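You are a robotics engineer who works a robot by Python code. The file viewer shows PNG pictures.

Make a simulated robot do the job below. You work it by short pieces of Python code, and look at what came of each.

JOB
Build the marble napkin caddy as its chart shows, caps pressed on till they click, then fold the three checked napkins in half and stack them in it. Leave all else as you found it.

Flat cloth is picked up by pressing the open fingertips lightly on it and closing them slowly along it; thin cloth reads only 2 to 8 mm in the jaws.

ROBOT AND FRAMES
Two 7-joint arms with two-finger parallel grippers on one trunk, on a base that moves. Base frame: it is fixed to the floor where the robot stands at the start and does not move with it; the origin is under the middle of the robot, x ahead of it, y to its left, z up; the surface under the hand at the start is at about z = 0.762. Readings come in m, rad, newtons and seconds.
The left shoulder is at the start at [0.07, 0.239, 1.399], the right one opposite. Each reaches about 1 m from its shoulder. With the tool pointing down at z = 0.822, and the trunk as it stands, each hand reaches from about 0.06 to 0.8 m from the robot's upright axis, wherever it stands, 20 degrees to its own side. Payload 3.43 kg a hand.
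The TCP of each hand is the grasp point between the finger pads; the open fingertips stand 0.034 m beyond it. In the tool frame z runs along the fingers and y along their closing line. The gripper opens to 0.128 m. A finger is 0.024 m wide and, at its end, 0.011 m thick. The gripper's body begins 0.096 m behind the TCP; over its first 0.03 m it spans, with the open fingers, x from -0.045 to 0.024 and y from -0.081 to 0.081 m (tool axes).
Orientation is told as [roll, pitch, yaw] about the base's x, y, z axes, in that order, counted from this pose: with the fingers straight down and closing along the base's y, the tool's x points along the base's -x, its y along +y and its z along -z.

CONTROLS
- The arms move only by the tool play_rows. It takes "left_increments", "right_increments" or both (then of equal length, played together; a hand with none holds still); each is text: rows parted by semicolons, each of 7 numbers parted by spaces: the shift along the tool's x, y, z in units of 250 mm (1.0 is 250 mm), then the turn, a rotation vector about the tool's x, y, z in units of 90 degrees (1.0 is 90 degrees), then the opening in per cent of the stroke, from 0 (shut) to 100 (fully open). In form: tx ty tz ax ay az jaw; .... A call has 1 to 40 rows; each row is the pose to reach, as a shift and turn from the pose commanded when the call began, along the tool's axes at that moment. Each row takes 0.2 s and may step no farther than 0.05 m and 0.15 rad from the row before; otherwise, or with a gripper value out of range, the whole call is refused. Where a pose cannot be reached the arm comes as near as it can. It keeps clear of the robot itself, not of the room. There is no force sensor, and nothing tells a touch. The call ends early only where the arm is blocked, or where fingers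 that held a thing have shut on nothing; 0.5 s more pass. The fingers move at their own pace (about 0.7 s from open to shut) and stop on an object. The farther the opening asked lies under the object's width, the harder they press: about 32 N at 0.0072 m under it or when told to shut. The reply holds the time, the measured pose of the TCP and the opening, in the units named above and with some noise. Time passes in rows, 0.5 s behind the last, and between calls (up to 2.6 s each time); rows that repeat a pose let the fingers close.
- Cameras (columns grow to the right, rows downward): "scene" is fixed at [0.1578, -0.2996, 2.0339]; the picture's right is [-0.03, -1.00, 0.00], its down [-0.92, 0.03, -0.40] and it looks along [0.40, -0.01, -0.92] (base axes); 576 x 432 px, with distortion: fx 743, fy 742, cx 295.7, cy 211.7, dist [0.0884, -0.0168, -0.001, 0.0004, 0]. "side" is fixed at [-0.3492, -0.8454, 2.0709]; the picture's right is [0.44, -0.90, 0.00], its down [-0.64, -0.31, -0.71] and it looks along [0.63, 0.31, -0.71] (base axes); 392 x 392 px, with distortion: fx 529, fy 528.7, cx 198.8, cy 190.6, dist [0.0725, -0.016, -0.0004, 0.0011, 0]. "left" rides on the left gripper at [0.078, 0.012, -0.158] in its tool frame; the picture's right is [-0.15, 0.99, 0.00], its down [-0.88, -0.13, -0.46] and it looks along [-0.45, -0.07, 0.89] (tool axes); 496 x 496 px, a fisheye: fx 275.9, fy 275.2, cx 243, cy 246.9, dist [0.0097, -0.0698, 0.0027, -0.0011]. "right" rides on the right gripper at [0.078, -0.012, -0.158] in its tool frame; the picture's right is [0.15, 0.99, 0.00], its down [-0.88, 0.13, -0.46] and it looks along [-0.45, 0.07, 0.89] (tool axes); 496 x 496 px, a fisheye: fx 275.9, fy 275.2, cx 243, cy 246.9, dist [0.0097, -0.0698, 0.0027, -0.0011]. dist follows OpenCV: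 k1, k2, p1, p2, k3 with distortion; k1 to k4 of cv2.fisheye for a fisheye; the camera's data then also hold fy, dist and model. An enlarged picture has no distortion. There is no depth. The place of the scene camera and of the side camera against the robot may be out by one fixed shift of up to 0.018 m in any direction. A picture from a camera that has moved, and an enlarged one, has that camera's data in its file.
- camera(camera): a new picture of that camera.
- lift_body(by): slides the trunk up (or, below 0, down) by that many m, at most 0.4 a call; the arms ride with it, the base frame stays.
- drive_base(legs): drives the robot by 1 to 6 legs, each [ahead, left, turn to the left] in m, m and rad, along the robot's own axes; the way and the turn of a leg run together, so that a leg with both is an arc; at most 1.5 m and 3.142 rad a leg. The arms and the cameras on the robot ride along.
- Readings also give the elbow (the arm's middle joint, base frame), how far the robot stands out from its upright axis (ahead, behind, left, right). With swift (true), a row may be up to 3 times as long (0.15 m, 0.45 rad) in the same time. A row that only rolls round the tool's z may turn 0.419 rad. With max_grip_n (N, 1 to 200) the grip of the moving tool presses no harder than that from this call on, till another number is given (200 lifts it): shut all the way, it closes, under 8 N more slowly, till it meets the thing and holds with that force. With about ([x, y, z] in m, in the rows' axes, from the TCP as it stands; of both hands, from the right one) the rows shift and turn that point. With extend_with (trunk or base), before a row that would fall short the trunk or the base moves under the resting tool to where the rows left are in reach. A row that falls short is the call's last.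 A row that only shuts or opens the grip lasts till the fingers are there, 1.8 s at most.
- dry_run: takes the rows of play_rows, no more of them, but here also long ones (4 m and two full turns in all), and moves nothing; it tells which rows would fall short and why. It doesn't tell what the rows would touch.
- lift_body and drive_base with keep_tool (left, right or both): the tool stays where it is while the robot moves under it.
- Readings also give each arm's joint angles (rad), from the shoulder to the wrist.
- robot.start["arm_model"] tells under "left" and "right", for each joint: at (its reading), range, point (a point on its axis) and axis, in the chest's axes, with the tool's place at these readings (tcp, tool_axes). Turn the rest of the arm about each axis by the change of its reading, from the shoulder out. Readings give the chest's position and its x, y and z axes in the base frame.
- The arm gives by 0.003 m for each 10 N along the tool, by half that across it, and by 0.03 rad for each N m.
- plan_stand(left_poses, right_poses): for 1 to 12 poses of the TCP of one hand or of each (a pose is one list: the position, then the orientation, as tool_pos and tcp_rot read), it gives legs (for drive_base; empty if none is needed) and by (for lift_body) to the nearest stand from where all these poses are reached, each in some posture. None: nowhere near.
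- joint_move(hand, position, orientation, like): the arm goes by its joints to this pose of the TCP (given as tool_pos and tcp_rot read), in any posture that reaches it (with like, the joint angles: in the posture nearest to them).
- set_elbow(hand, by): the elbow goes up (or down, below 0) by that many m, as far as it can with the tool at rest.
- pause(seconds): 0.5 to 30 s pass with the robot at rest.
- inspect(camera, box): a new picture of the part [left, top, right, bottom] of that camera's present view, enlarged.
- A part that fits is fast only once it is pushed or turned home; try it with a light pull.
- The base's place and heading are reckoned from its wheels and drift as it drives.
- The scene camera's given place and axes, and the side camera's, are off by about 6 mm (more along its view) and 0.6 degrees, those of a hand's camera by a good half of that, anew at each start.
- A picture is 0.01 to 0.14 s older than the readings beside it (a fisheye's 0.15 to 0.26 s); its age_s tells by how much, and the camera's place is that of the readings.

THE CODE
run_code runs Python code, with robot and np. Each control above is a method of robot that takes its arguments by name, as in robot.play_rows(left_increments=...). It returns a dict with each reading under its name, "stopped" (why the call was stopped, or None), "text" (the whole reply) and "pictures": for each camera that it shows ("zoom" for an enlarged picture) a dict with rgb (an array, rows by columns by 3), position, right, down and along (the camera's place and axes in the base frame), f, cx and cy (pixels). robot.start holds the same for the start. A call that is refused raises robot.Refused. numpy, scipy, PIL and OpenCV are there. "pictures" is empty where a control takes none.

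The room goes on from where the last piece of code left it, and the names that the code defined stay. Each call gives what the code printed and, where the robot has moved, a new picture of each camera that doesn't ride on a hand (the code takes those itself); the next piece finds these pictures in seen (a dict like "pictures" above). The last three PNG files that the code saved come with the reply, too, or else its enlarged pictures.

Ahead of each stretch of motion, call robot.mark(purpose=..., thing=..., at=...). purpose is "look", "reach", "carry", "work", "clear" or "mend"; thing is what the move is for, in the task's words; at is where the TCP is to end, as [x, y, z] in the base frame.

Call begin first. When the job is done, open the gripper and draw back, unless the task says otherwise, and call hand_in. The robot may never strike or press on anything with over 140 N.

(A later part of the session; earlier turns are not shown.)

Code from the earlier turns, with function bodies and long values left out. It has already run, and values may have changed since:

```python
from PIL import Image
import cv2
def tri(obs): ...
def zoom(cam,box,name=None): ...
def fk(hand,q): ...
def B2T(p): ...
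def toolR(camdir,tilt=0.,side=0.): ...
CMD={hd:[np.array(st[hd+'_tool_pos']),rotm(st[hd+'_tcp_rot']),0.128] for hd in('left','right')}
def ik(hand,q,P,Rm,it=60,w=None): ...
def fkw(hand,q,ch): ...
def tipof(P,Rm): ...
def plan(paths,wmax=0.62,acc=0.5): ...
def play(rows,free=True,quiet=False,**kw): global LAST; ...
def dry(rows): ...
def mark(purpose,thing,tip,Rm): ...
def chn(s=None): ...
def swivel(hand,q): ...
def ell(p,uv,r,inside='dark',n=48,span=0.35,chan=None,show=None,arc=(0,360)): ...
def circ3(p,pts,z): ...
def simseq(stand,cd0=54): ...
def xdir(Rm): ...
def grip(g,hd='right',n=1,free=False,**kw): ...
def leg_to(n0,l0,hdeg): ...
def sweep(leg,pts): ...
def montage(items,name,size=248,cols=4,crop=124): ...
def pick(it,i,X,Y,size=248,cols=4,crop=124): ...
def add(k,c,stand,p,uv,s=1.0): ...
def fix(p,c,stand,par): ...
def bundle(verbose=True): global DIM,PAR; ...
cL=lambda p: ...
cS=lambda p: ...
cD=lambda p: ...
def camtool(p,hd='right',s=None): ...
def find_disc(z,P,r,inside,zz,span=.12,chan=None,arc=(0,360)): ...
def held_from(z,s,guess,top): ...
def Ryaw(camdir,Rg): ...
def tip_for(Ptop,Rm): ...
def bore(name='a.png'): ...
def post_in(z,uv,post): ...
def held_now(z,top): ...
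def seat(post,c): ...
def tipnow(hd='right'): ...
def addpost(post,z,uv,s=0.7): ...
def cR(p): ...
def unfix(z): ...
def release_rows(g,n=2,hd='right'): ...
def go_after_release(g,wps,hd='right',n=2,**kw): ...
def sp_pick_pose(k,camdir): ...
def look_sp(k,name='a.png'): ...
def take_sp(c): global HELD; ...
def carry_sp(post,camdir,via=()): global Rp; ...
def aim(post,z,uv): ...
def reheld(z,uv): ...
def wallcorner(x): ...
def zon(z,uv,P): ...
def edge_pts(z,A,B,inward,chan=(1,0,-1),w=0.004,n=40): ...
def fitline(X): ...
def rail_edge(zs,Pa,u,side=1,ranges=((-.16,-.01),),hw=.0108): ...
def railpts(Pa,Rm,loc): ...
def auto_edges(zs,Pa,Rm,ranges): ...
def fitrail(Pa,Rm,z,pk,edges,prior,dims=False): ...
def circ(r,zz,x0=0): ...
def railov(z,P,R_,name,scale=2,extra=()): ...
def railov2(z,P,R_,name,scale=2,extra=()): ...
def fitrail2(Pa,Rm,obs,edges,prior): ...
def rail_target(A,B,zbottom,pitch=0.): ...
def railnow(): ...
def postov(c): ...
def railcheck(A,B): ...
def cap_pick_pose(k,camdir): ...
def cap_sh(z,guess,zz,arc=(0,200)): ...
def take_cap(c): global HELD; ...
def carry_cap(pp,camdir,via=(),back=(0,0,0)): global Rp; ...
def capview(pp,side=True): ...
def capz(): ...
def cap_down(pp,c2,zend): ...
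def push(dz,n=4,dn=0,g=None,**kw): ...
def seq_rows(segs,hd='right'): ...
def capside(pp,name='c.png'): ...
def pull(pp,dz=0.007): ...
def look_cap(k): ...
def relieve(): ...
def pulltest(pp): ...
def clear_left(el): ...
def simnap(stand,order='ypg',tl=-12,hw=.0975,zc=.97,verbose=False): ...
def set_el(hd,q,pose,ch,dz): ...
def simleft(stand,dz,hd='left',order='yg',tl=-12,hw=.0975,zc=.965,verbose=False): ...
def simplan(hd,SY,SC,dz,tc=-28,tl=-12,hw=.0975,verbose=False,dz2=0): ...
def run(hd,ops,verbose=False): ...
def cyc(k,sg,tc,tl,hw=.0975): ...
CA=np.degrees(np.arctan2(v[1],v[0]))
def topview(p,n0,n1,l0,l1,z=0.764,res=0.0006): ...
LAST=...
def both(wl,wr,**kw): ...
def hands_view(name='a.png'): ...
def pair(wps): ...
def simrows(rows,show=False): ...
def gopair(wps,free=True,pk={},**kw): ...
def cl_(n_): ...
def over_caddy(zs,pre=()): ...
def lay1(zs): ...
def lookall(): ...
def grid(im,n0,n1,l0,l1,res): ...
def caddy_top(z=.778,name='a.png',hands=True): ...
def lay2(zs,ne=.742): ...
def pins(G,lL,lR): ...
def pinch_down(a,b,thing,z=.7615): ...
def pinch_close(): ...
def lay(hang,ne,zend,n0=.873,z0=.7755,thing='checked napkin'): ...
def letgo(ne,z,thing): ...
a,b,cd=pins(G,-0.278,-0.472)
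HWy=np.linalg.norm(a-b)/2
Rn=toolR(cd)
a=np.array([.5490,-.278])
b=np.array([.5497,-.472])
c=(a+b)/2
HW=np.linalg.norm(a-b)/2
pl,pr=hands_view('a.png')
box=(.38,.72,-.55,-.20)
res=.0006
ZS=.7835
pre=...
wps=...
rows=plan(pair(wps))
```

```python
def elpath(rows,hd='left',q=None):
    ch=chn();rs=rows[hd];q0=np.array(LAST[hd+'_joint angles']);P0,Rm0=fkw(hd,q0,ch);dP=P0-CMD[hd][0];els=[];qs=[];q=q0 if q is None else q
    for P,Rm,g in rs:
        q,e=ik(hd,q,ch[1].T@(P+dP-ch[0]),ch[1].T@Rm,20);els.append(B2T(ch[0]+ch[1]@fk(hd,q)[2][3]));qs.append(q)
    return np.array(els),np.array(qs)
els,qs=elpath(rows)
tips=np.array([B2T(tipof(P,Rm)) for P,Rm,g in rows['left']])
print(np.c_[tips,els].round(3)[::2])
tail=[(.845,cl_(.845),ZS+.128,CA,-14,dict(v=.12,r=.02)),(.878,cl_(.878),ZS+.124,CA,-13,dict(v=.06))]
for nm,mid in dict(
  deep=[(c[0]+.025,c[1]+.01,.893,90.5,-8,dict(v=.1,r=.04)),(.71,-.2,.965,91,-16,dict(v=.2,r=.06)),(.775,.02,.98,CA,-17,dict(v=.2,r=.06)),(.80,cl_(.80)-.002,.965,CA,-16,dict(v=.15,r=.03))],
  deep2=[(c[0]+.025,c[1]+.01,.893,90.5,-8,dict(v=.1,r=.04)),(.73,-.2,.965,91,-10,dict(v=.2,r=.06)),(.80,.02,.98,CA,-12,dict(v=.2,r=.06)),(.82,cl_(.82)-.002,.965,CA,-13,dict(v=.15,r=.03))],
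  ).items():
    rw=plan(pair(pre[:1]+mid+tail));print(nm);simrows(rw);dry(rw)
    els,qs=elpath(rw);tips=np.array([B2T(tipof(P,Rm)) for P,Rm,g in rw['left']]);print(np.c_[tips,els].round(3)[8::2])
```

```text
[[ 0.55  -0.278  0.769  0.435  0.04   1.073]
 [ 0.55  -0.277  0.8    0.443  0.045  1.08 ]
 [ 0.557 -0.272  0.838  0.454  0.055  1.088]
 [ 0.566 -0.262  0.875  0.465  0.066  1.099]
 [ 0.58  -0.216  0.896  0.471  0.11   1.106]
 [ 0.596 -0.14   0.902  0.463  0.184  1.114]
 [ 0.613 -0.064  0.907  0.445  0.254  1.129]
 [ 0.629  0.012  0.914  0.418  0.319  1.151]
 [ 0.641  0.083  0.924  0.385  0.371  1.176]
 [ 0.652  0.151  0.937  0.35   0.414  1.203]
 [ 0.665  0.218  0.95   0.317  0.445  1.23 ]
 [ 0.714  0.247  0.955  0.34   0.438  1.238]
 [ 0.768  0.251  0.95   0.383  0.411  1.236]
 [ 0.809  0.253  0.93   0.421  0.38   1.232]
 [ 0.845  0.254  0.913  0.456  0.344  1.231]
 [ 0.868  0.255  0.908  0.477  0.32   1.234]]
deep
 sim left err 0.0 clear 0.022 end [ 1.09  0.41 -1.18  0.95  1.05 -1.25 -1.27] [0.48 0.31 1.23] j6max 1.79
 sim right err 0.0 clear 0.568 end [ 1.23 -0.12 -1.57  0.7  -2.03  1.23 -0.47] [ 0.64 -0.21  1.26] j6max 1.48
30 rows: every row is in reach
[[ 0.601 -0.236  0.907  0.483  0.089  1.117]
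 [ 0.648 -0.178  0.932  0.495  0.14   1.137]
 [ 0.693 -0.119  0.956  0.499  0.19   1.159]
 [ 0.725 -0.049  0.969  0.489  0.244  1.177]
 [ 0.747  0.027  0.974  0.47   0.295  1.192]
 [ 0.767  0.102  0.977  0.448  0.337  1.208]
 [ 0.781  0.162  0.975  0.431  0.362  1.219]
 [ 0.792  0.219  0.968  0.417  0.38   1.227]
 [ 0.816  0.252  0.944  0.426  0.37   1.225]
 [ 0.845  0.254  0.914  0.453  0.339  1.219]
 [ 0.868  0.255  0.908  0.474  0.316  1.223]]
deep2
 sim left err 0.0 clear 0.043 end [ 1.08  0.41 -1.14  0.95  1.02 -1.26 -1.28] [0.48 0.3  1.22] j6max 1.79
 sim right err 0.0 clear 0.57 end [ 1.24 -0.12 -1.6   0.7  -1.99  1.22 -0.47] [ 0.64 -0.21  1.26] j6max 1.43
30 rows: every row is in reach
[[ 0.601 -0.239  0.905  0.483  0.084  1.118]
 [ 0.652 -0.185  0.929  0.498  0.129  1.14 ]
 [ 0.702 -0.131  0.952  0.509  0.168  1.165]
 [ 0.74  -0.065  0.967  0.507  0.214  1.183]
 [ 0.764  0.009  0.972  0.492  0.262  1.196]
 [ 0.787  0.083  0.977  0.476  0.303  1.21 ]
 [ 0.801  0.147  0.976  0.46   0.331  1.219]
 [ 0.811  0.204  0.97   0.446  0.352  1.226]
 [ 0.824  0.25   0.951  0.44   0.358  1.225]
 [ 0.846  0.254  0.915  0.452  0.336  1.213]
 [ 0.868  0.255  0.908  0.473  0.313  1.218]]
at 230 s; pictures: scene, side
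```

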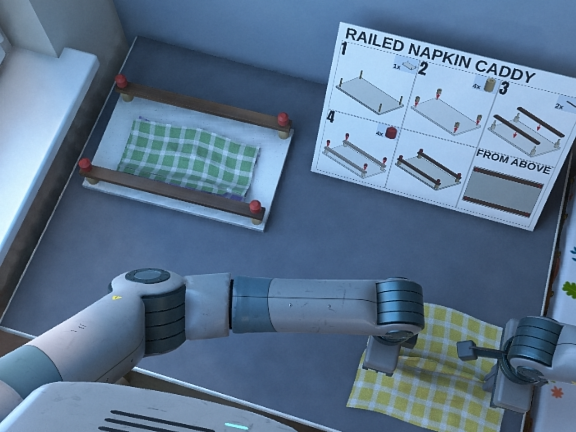

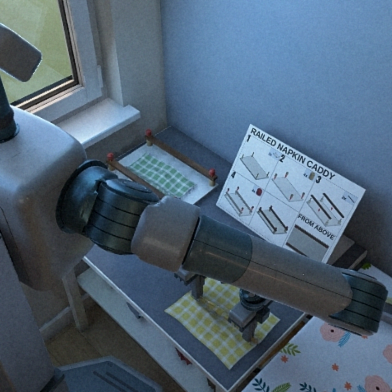

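```python
mid=[(c[0]+.025,c[1]+.01,.893,90.5,-8,dict(v=.1,r=.04)),(.735,-.2,.968,91,-10,dict(v=.18,r=.06)),(.805,.02,.978,CA,-12,dict(v=.18,r=.06)),(.83,cl_(.83)-.002,.96,CA,-13,dict(v=.13,r=.03))]
tail=[(.858,cl_(.858),ZS+.132,CA,-13,dict(v=.1,r=.015)),(.878,cl_(.878),ZS+.124,CA,-13,dict(v=.06))]
layw=[(.873,cl_(.873),.8765,CA,-13,dict(v=.06,r=0)),(.81,cl_(.81),.85,CA,-10,dict(v=.06,r=0)),(.752,cl_(.752),.797,CA,-4,dict(v=.06,r=0)),(.752,cl_(.752),.797,CA,-15,dict(v=.06,r=0)),(.744,cl_(.744),.868,CA,-14,dict(v=.06,r=0))]
rw=plan(pair(pre[:1]+mid+tail+layw));simrows(rw)
els,qs=elpath(rw);tips=np.array([B2T(tipof(P,Rm)) for P,Rm,g in rw['left']]);print(np.c_[tips,els].round(3)[8::2])
# wall/frame check from the side camera
zoom('side',[0,0,200,200],'a.png')
```

```text
sim left err 0.0001 clear 0.015 end [ 0.86  0.69 -1.15  1.53  0.92 -1.27 -0.99] [0.37 0.39 1.18] j6max 1.79
 sim right err 0.0001 clear 0.555 end [ 1.17  0.01 -1.71  1.27 -2.17  1.32  0.01] [ 0.64 -0.27  1.23] j6max 1.42
[[ 0.603 -0.238  0.906  0.484  0.085  1.118]
 [ 0.65  -0.19   0.928  0.498  0.125  1.139]
 [ 0.697 -0.141  0.95   0.509  0.16   1.162]
 [ 0.736 -0.085  0.966  0.511  0.198  1.181]
 [ 0.76  -0.019  0.972  0.5    0.243  1.193]
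 [ 0.781  0.048  0.975  0.486  0.282  1.204]
 [ 0.8    0.115  0.975  0.471  0.314  1.215]
 [ 0.811  0.165  0.971  0.459  0.333  1.221]
 [ 0.821  0.215  0.965  0.449  0.349  1.226]
 [ 0.836  0.252  0.946  0.449  0.348  1.226]
 [ 0.857  0.255  0.916  0.465  0.324  1.218]
 [ 0.874  0.255  0.901  0.48   0.304  1.217]
 [ 0.871  0.255  0.878  0.478  0.298  1.207]
 [ 0.85   0.255  0.868  0.464  0.31   1.199]
 [ 0.828  0.254  0.858  0.449  0.322  1.192]
 [ 0.807  0.253  0.849  0.436  0.333  1.185]
 [ 0.789  0.252  0.833  0.429  0.334  1.179]
 [ 0.772  0.252  0.817  0.422  0.335  1.172]
 [ 0.754  0.251  0.801  0.416  0.336  1.165]
 [ 0.75   0.251  0.797  0.382  0.358  1.156]
 [ 0.748  0.251  0.813  0.371  0.37   1.16 ]
 [ 0.745  0.251  0.836  0.37   0.378  1.169]
 [ 0.743  0.251  0.86   0.369  0.386  1.179]]
at 230 s; pictures: a.png
```

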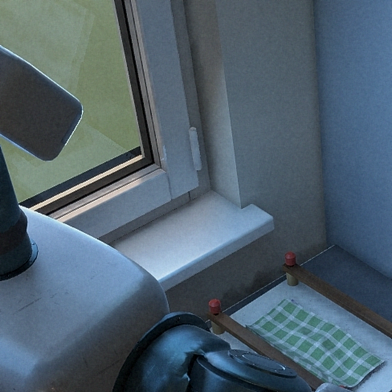

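```python
mark('carry','yellow checked napkin',[.878,cl_(.878)+HW,ZS+.124],toolR(CA,0,-13))
gopair(pre[:1]+mid+tail)
lookall()
```

```text
sim left err 0.0 clear 0.05 end [ 1.08  0.41 -1.14  0.95  1.02 -1.26 -1.28] [0.48 0.3  1.22] j6max 1.79
 sim right err 0.0 clear 0.57 end [ 1.24 -0.12 -1.61  0.7  -1.99  1.22 -0.47] [ 0.64 -0.21  1.26] j6max 1.42
31 rows: every row is in reach
left tip [0.8763 0.253  0.907 ] w 0.0026 err mm [ 0.8 -2.3 -0.3] mrad [-5.8  4.2 -8. ] q [ 1.07  0.41 -1.13  0.97  1.01 -1.27 -1.28] elb [0.481 0.306 1.217]
right tip [0.881  0.0609 0.9075] w 0.002 err mm [ 0.2 -0.5  0.1] mrad [-3.   0.4 -1. ] q [ 1.25 -0.09 -1.62  0.76 -2.    1.22 -0.43] elb [ 0.643 -0.221  1.263]
t 237.2 chest [0.0917, -0.2022, 1.3979] stopped None
at 237 s; pictures: scene, side, a.png, b.png, c.png
```

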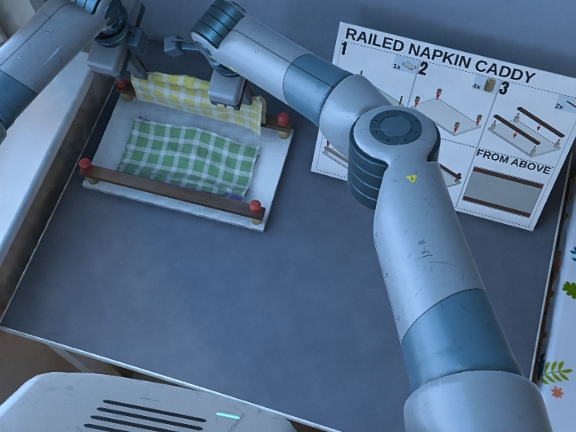

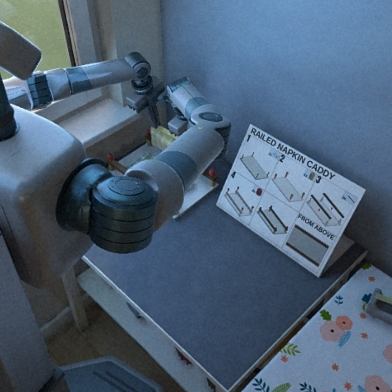

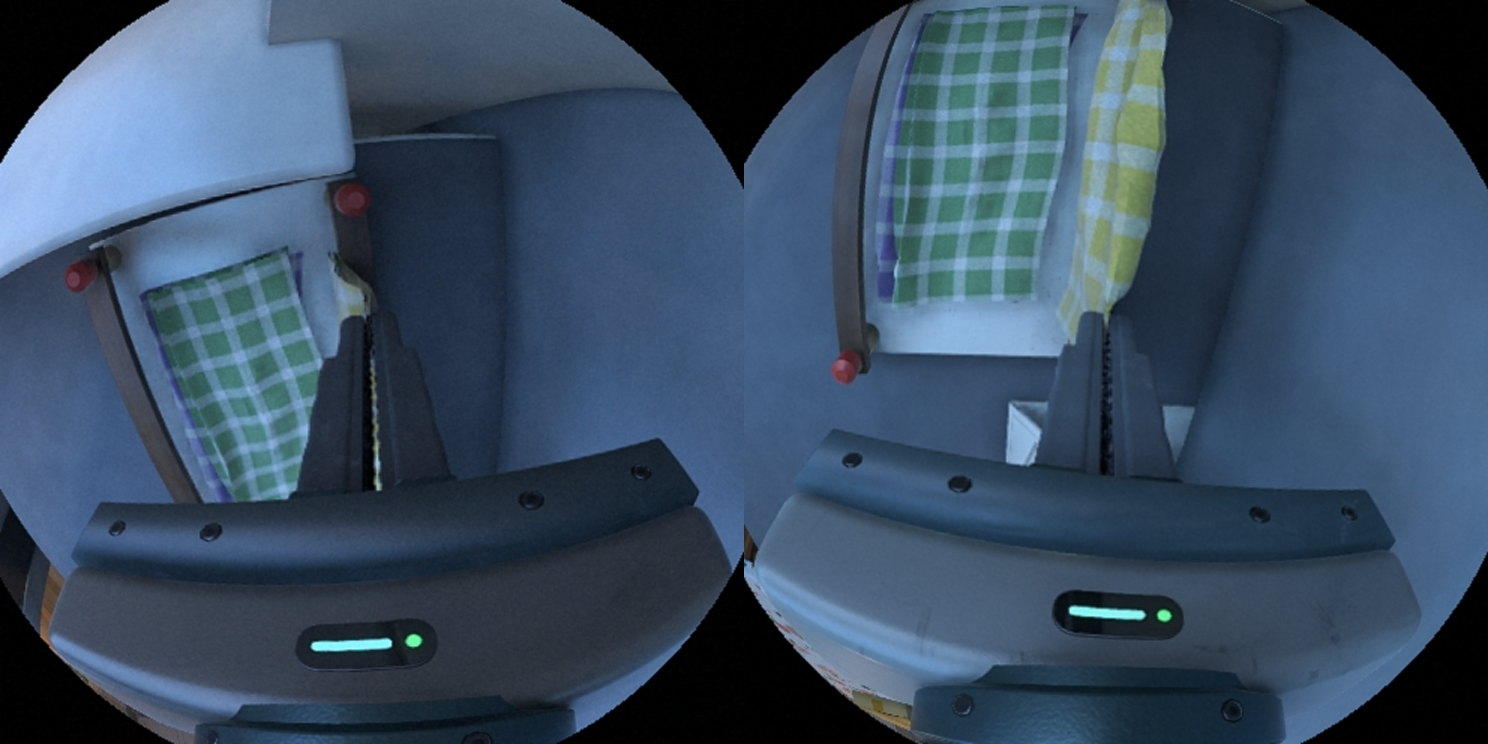

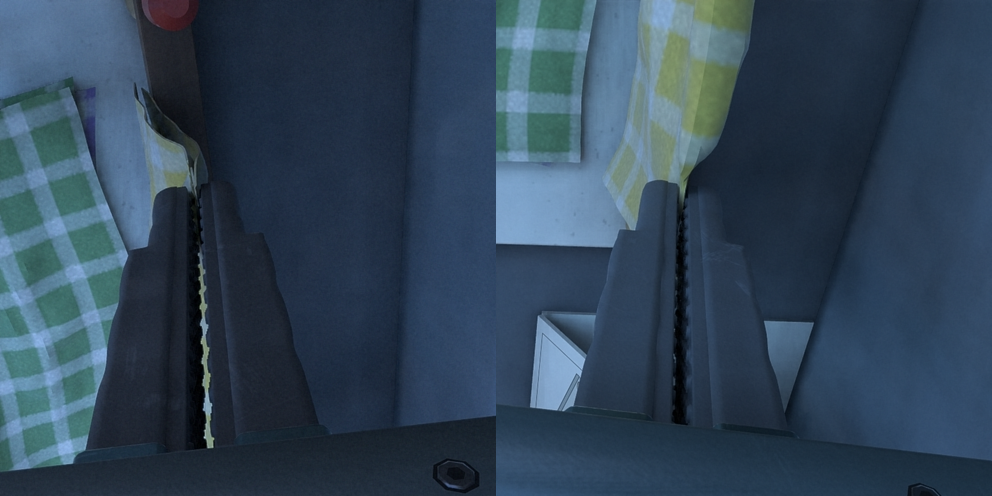

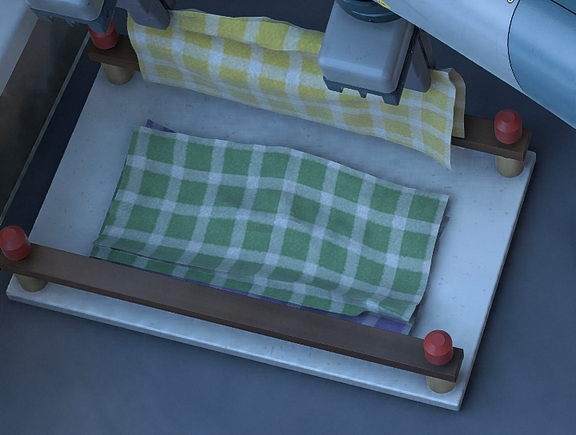

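```python
z1=zoom('scene',[215,75,295,145],'a.png')
z2=zoom('scene',[105,55,185,125],'b.png')
z3=zoom('side',[140,115,210,185],'c.png')
```

```text
at 237 s; pictures: a.png, b.png, c.png
```

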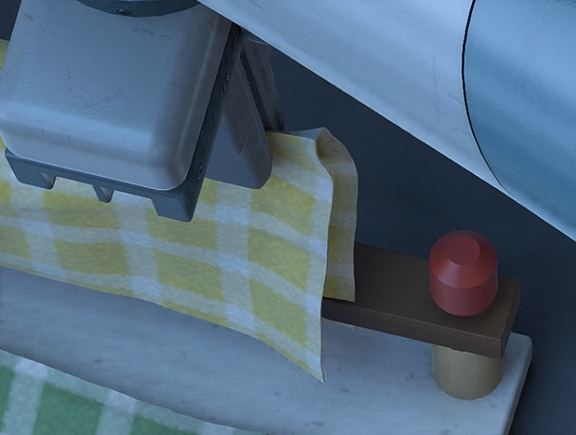

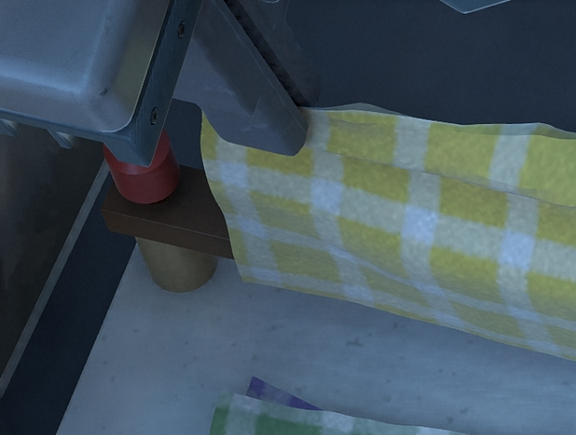

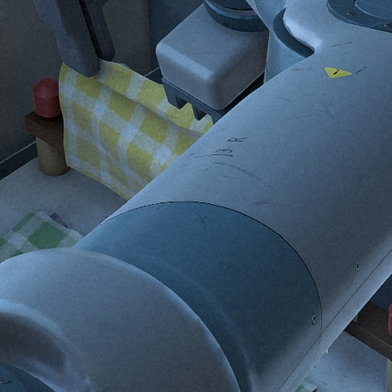

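```python
ne,zend,n0,z0,hang=.751,.797,.868,.7775,.104
mark('carry','yellow checked napkin',[ne,cl_(ne)+HW,zend],toolR(CA,0,-4));D=n0-ne;Hh=z0+hang-.003-zend
pts=[(0,1,-13,.06,.005),(.26,.92,-12,.09,.012),(.53,.67,-10,.09,.012),(.77,.37,-7,.08,.01),(.92,.13,-5,.06,.006),(1,0,-4,.04,0)]
gopair([(.869,cl_(.869),.903,CA,-13,dict(v=.04,r=.005))]+[(n0-f*D,cl_(n0-f*D),zend+g*Hh,CA,ln,dict(v=v,r=r)) for f,g,ln,v,r in pts])
lookall()
```

```text
sim left err 0.0001 clear 0.059 end [ 0.87  0.53 -1.18  1.19  0.98 -1.29 -1.14] [0.41 0.34 1.16] j6max 1.29
 sim right err 0.0001 clear 0.561 end [ 1.08 -0.06 -1.67  0.93 -2.01  1.21 -0.28] [ 0.62 -0.24  1.19] j6max 1.23
14 rows: every row is in reach
left tip [0.7469 0.2509 0.797 ] w 0.0026 err mm [-0.2 -2.1 -0.3] mrad [-5.4 -4.9 -7.1] q [ 0.87  0.54 -1.18  1.19  0.98 -1.27 -1.15] elb [0.409 0.341 1.161]
right tip [0.7533 0.0573 0.7979] w 0.002 err mm [-1.1 -0.4  1. ] mrad [ 4.1 -4.5  3.9] q [ 1.08 -0.05 -1.68  0.94 -2.02  1.2  -0.27] elb [ 0.619 -0.243  1.195]
t 240.7 chest [0.0908, -0.2016, 1.399] stopped None
at 241 s; pictures: scene, side, a.png, b.png, c.png
```

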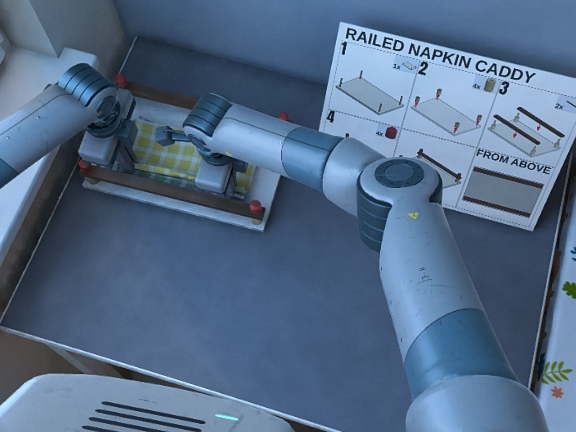

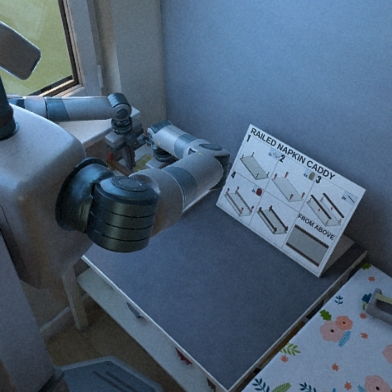

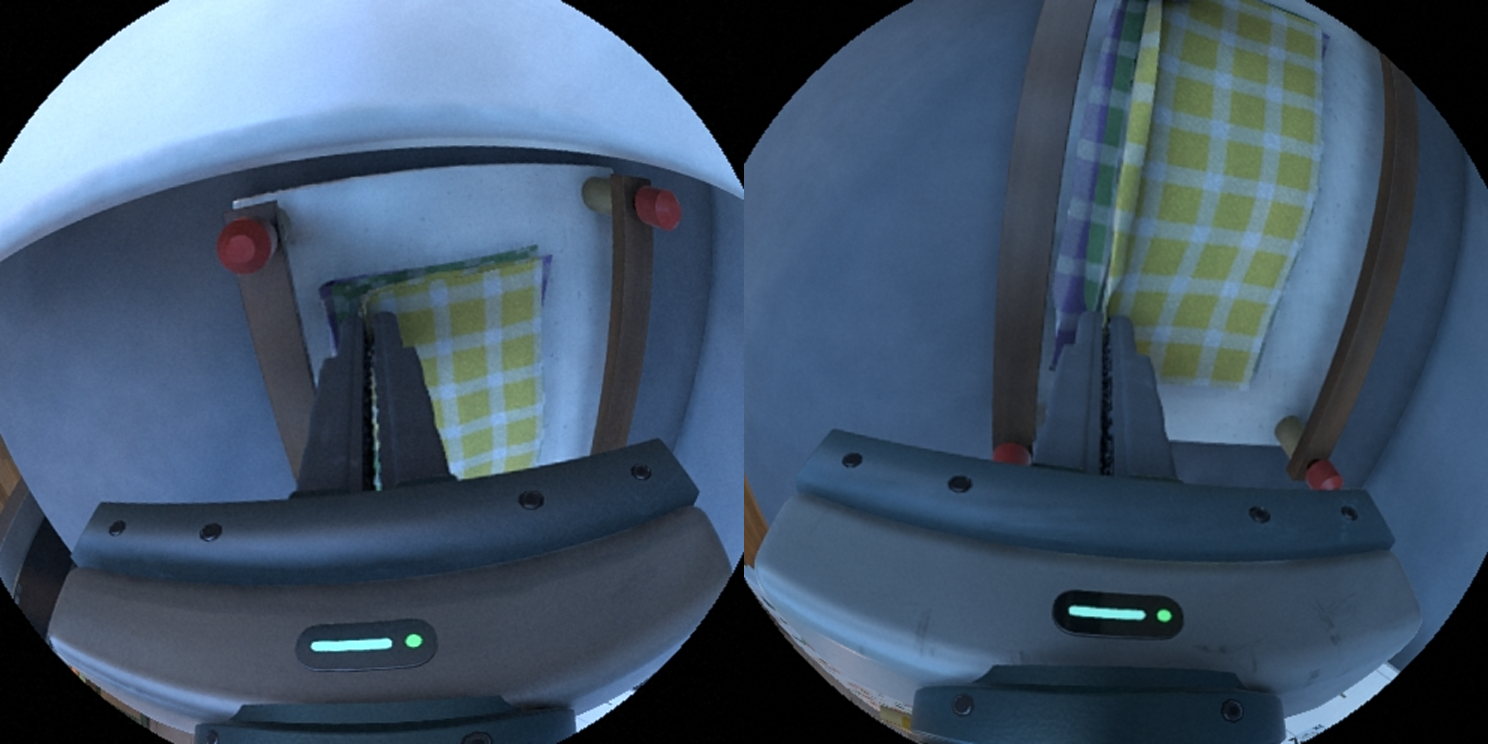

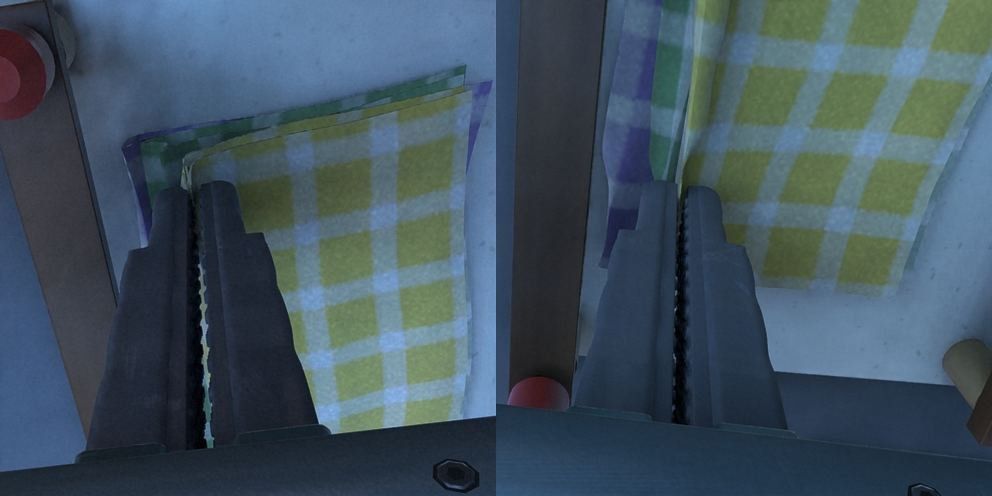

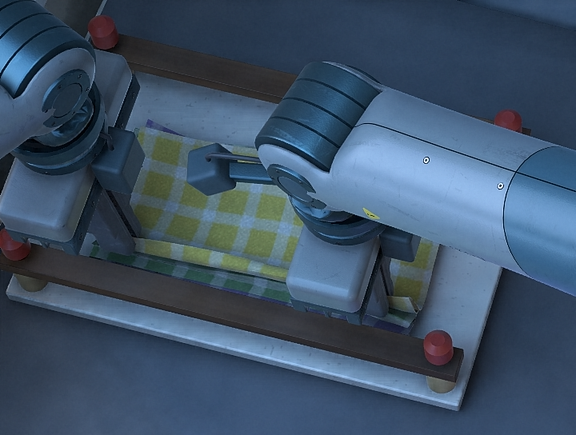

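```python
letgo(ne,zend,'yellow checked napkin')
lookall()
```

```text
sim left err 0.0001 clear 0.011 end [ 0.86  0.69 -1.15  1.54  0.9  -1.29 -0.97] [0.37 0.39 1.18] j6max 1.29
 sim right err 0.0001 clear 0.563 end [ 1.18  0.02 -1.73  1.28 -2.16  1.32  0.03] [ 0.65 -0.27  1.23] j6max 1.32
13 rows: every row is in reach
left tip [0.74   0.2524 0.868 ] w 0.0287 err mm [ 0.4 -0.7 -0.3] mrad [-0.5 -3.4 -6.2] q [ 0.87  0.7  -1.17  1.54  0.91 -1.27 -0.97] elb [0.37  0.392 1.183]
right tip [0.7462 0.0568 0.8674] w 0.0294 err mm [-1.3 -0.1  0.4] mrad [-6.9 -3.5  3.8] q [ 1.18  0.02 -1.73  1.28 -2.17  1.32  0.03] elb [ 0.647 -0.268  1.229]
t 244.5 chest [0.0906, -0.2014, 1.3979] stopped None
at 244 s; pictures: scene, side, a.png, b.png, c.png
```

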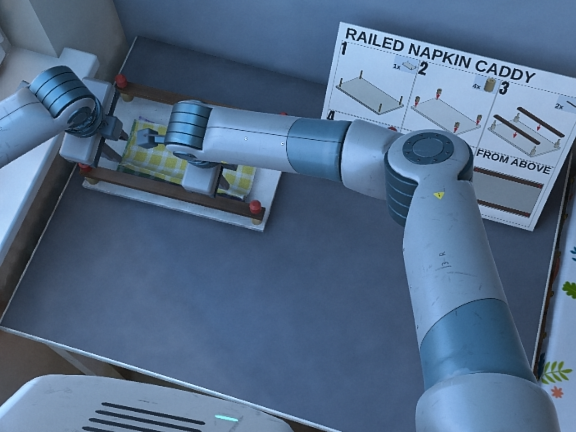

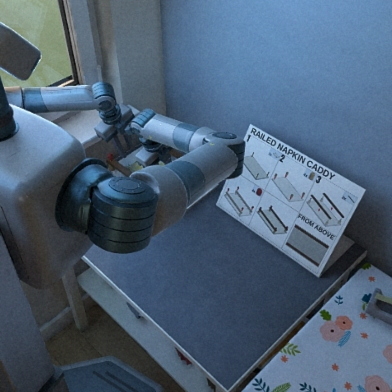

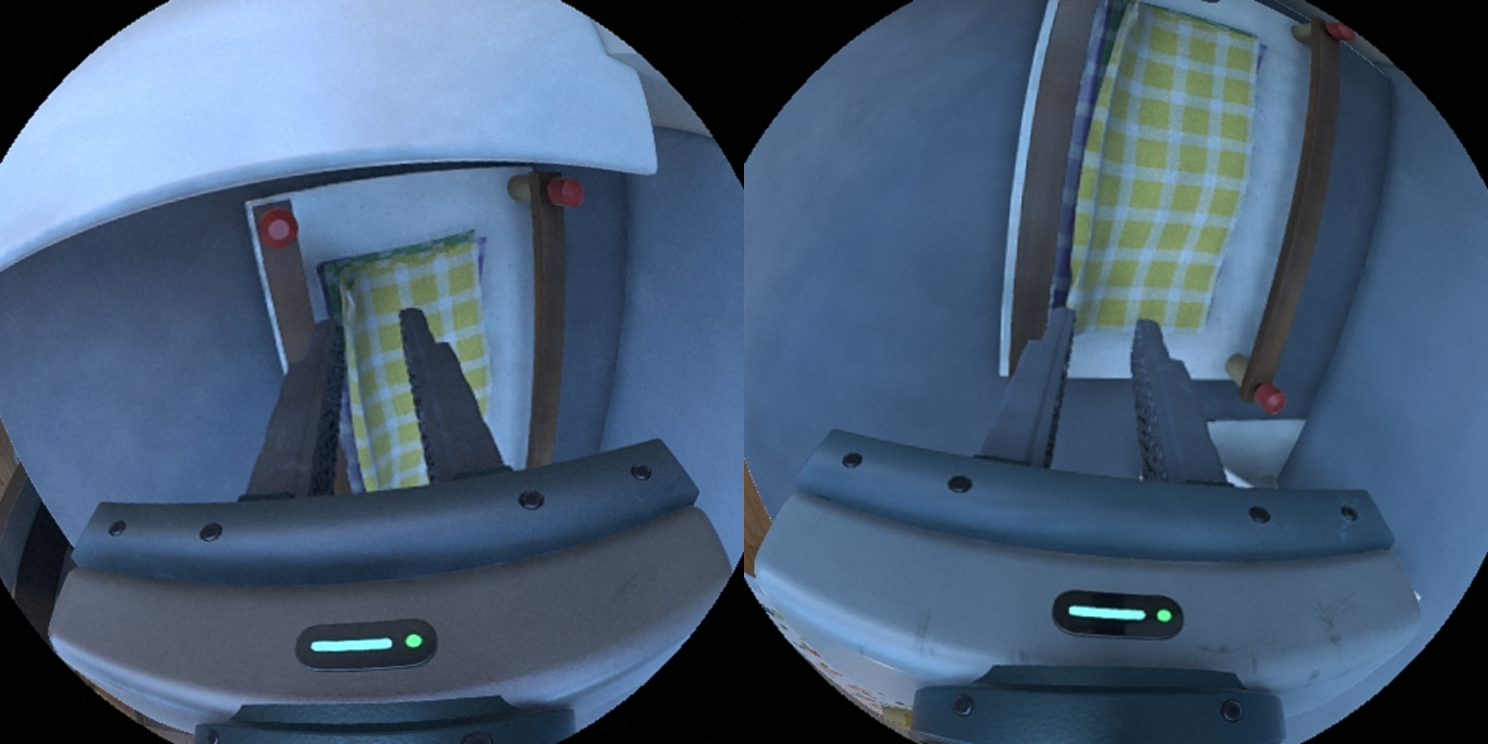

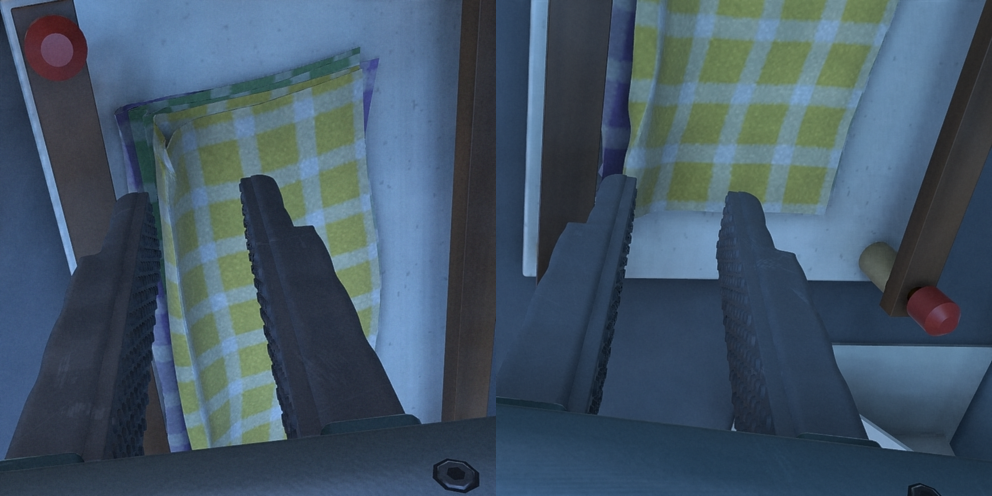

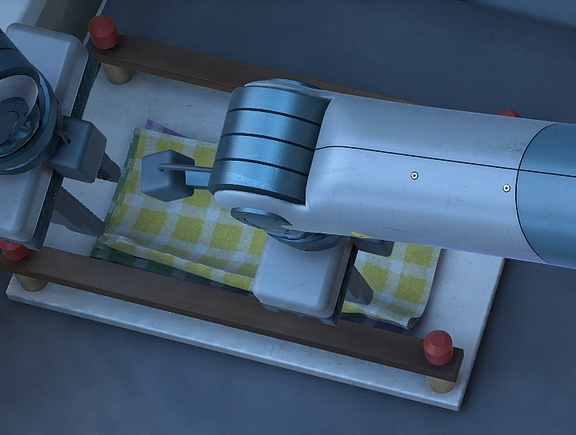

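```python
zl=zoom('left',[205,150,295,240]);zr=zoom('right',[190,0,360,170]);zs=zoom('scene',[105,125,175,195]);zs2=zoom('scene',[200,150,270,220]);zr2=zoom('right',[195,150,285,240])
Image.fromarray(np.hstack([zl['rgb'],zr['rgb'],zr2['rgb']])).save('a.png')
Image.fromarray(np.hstack([zs['rgb'],zs2['rgb']])).save('b.png')
caddy_top(.786,'c.png')
print(zl['rgb'].shape,zs['rgb'].shape)
```

```text
(496, 496, 3) (435, 576, 3)
at 244 s; pictures: a.png, b.png, c.png
```

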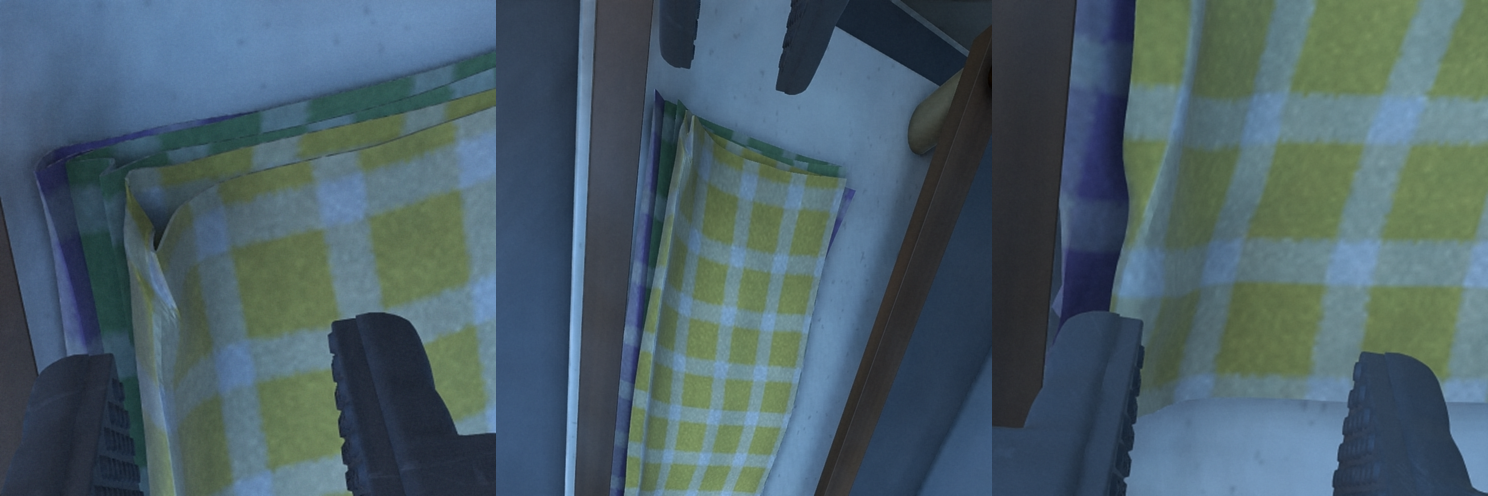

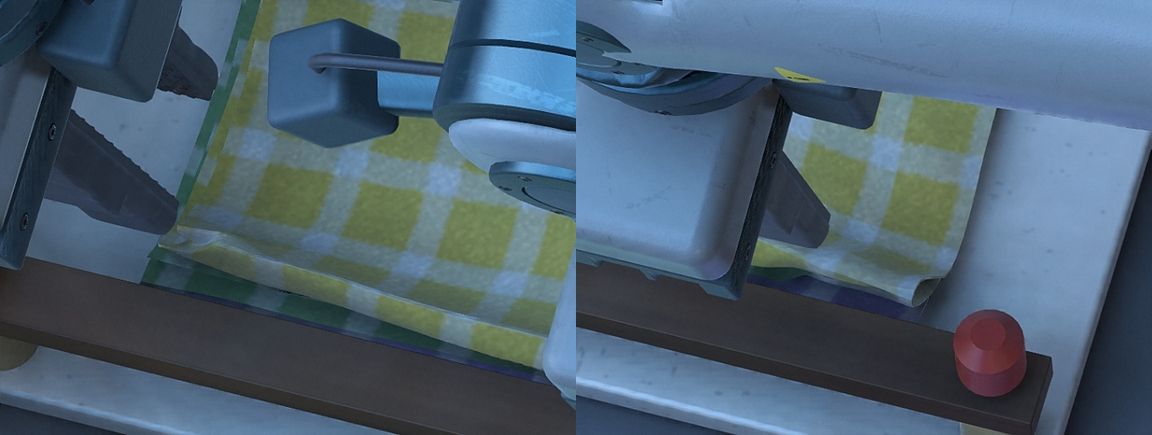

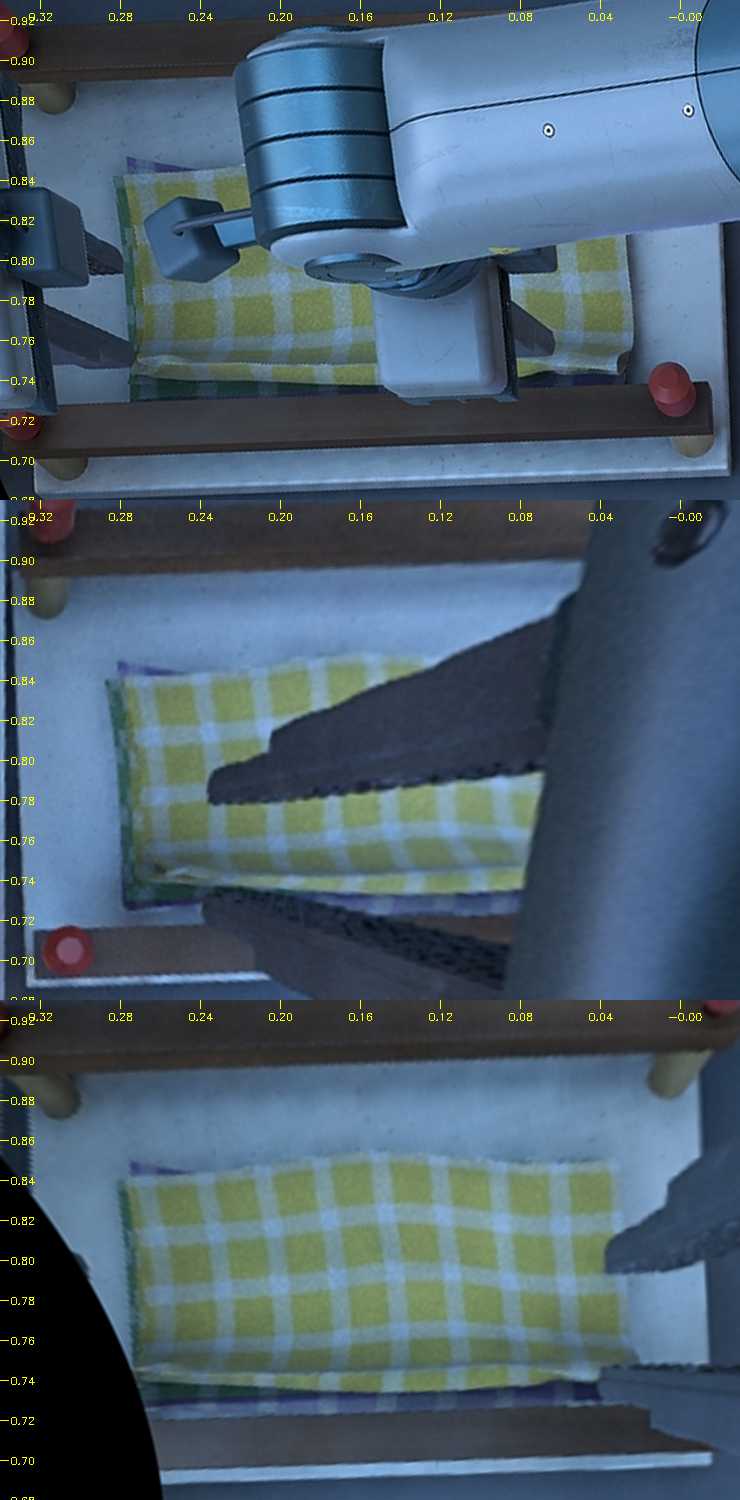

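```python
L_,R_,S_=cL(zl),cR(zr),cS(zs)
for nm,ob in dict(apex=[(L_,(178,318)),(R_,(198,113)),(S_,(177,227))],apexLR=[(L_,(178,318)),(R_,(198,113))],apex2=[(L_,(157,250)),(R_,(198,113))],base=[(L_,(127,175)),(S_,(158,246))]).items():
    X,res=tri(ob);print(nm,B2T(X).round(4),(res*1000).round(1))
zr3=zoom('right',[215,0,275,60]);zs3=zoom('scene',[115,150,155,180]);zd=zoom('side',[95,135,165,205])
Image.fromarray(np.hstack([cv2.resize(z_['rgb'],(int(z_['rgb'].shape[1]*600/z_['rgb'].shape[0]),600),interpolation=cv2.INTER_CUBIC) for z_ in(zr3,zs3,zd)])).save('a.png')
```

```text
apex [0.738  0.2553 0.8231] [3.1 0.4 3.1]
apexLR [0.7392 0.2545 0.8239] [1.5 1.5]
apex2 [0.7412 0.2625 0.8086] [0.2 0.2]
base [0.7408 0.2724 0.7904] [0.1 0.1]
at 244 s; pictures: a.png
```

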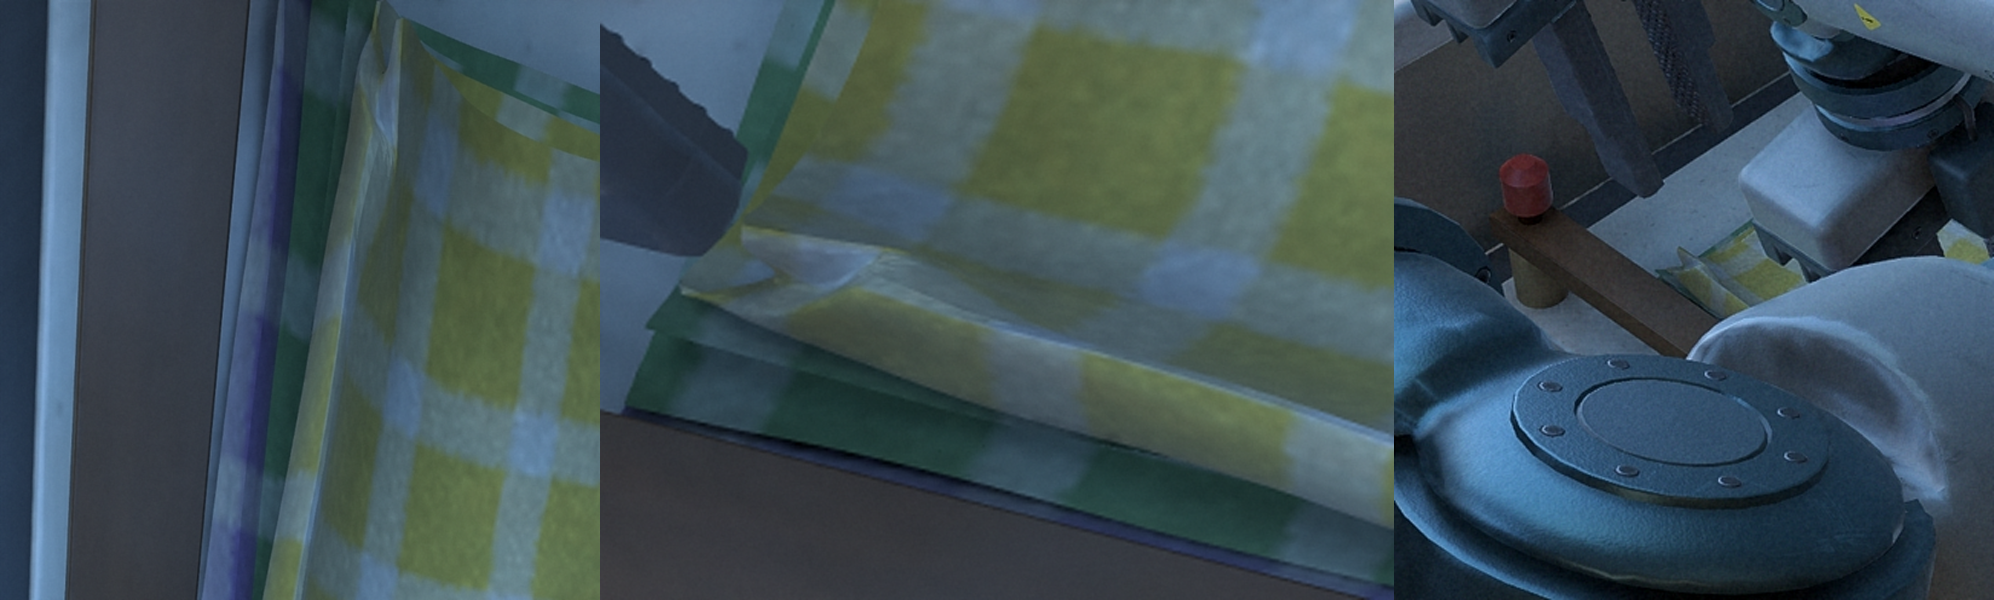

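```python
sm=[(.786,cl_(.786),.825,CA,-4,dict(v=.1,r=.015)),(.785,cl_(.785),.7995,CA,-2,dict(v=.06,r=.005)),(.760,cl_(.76),.7975,CA,-1,dict(v=.04,r=.004)),(.7525,cl_(.7525),.7935,CA,-1,dict(v=.03))]
ret=[(.756,cl_(.756),.875,CA,-2,dict(v=.1,r=.02)),(.70,.05,.915,CA,-4,dict(v=.2,r=.05,g=.06)),(.57,-.12,.93,90,-8,dict(v=.22,g=.10))]
rw=plan(pair(sm));simrows(rw);dry(rw)
for hd in rw:print(np.array([B2T(tipof(P,Rm)) for P,Rm,g in rw[hd]]).round(4))
sm2=sm[:-1]+[sm[-1][:5]+(dict(v=.03,r=0),)]
rw=plan(pair(sm2+ret));simrows(rw);dry(rw)
els,qs=elpath(rw);tips=np.array([B2T(tipof(P,Rm)) for P,Rm,g in rw['left']]);print(np.c_[tips,els].round(3)[::2])
```

```text
sim left err 0.0001 clear 0.016 end [ 0.91  0.49 -1.21  1.09  1.04 -1.31 -1.19] [0.43 0.33 1.16] j6max 1.31
 sim right err 0.0001 clear 0.54 end [ 1.07 -0.08 -1.66  0.83 -1.94  1.2  -0.37] [ 0.62 -0.23  1.19] j6max 1.3
11 rows: every row is in reach
[[0.7455 0.253  0.8622]
 [0.758  0.2529 0.8496]
 [0.7705 0.2528 0.837 ]
 [0.7798 0.2527 0.824 ]
 [0.7816 0.2527 0.813 ]
 [0.7805 0.2527 0.8018]
 [0.7737 0.2524 0.7992]
 [0.7662 0.2521 0.7986]
 [0.7587 0.2519 0.7979]
 [0.7528 0.2517 0.796 ]
 [0.7486 0.2515 0.7938]]
[[0.7534 0.0573 0.861 ]
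 [0.7662 0.0577 0.8486]
 [0.7789 0.0581 0.8361]
 [0.7884 0.0584 0.8233]
 [0.7902 0.0585 0.8123]
 [0.7891 0.0584 0.8011]
 [0.7823 0.0582 0.7985]
 [0.7748 0.0579 0.7979]
 [0.7672 0.0577 0.7972]
 [0.7614 0.0574 0.7953]
 [0.7572 0.0573 0.7931]]
 sim left err 0.0001 clear 0.017 end [ 0.83  0.4  -1.33  2.13  0.8  -1.81 -0.27] [0.43 0.29 1.13] j6max 1.81
 sim right err 0.0001 clear 0.539 end [ 1.14  0.66 -1.78  2.35 -2.27  1.54  0.42] [ 0.64 -0.54  1.24] j6max 1.54
24 rows: every row is in reach
[[ 0.746  0.253  0.862  0.382  0.386  1.18 ]
 [ 0.772  0.253  0.835  0.425  0.346  1.178]
 [ 0.781  0.253  0.81   0.448  0.317  1.174]
 [ 0.771  0.252  0.799  0.445  0.316  1.169]
 [ 0.756  0.252  0.797  0.434  0.326  1.166]
 [ 0.749  0.252  0.802  0.428  0.334  1.167]
 [ 0.751  0.252  0.842  0.426  0.35   1.182]
 [ 0.746  0.24   0.879  0.422  0.362  1.194]
 [ 0.712  0.177  0.904  0.414  0.365  1.188]
 [ 0.668  0.11   0.919  0.413  0.356  1.174]
 [ 0.617  0.042  0.925  0.417  0.331  1.152]
 [ 0.575 -0.015  0.93   0.425  0.296  1.13 ]]
at 244 s; pictures: scene, side
```

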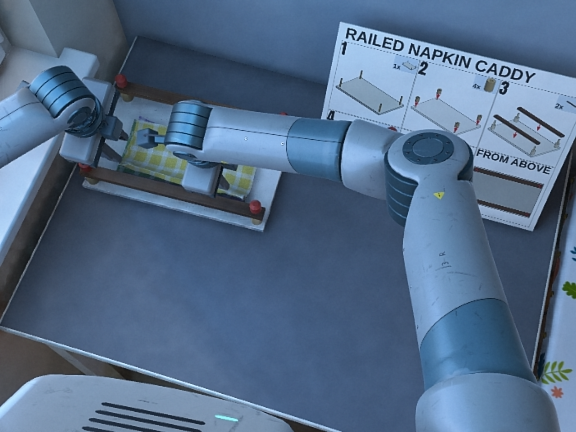

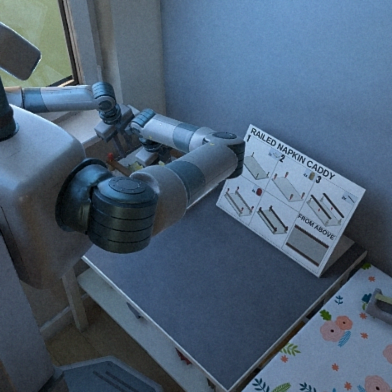

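```python
mark('work','yellow checked napkin',[.7525,cl_(.7525)+HW,.7935],toolR(CA,0,-1))
play(plan(pair(sm)))
lookall()
```

```text
left tip [0.749  0.2505 0.7934] w 0.0287 err mm [ 0.4 -1.1 -0.4] mrad [ 1.5 -2.9 -6.3] q [ 0.9   0.49 -1.2   1.1   1.03 -1.31 -1.2 ] elb [0.426 0.327 1.164]
right tip [0.7567 0.057  0.7925] w 0.0294 err mm [-0.5 -0.2 -0.6] mrad [-1.9 -1.9  2.7] q [ 1.07 -0.09 -1.66  0.83 -1.94  1.2  -0.37] elb [ 0.614 -0.23   1.194]
t 247.5 chest [0.091, -0.2017, 1.3979] stopped None
at 248 s; pictures: scene, side, a.png, b.png, c.png
```

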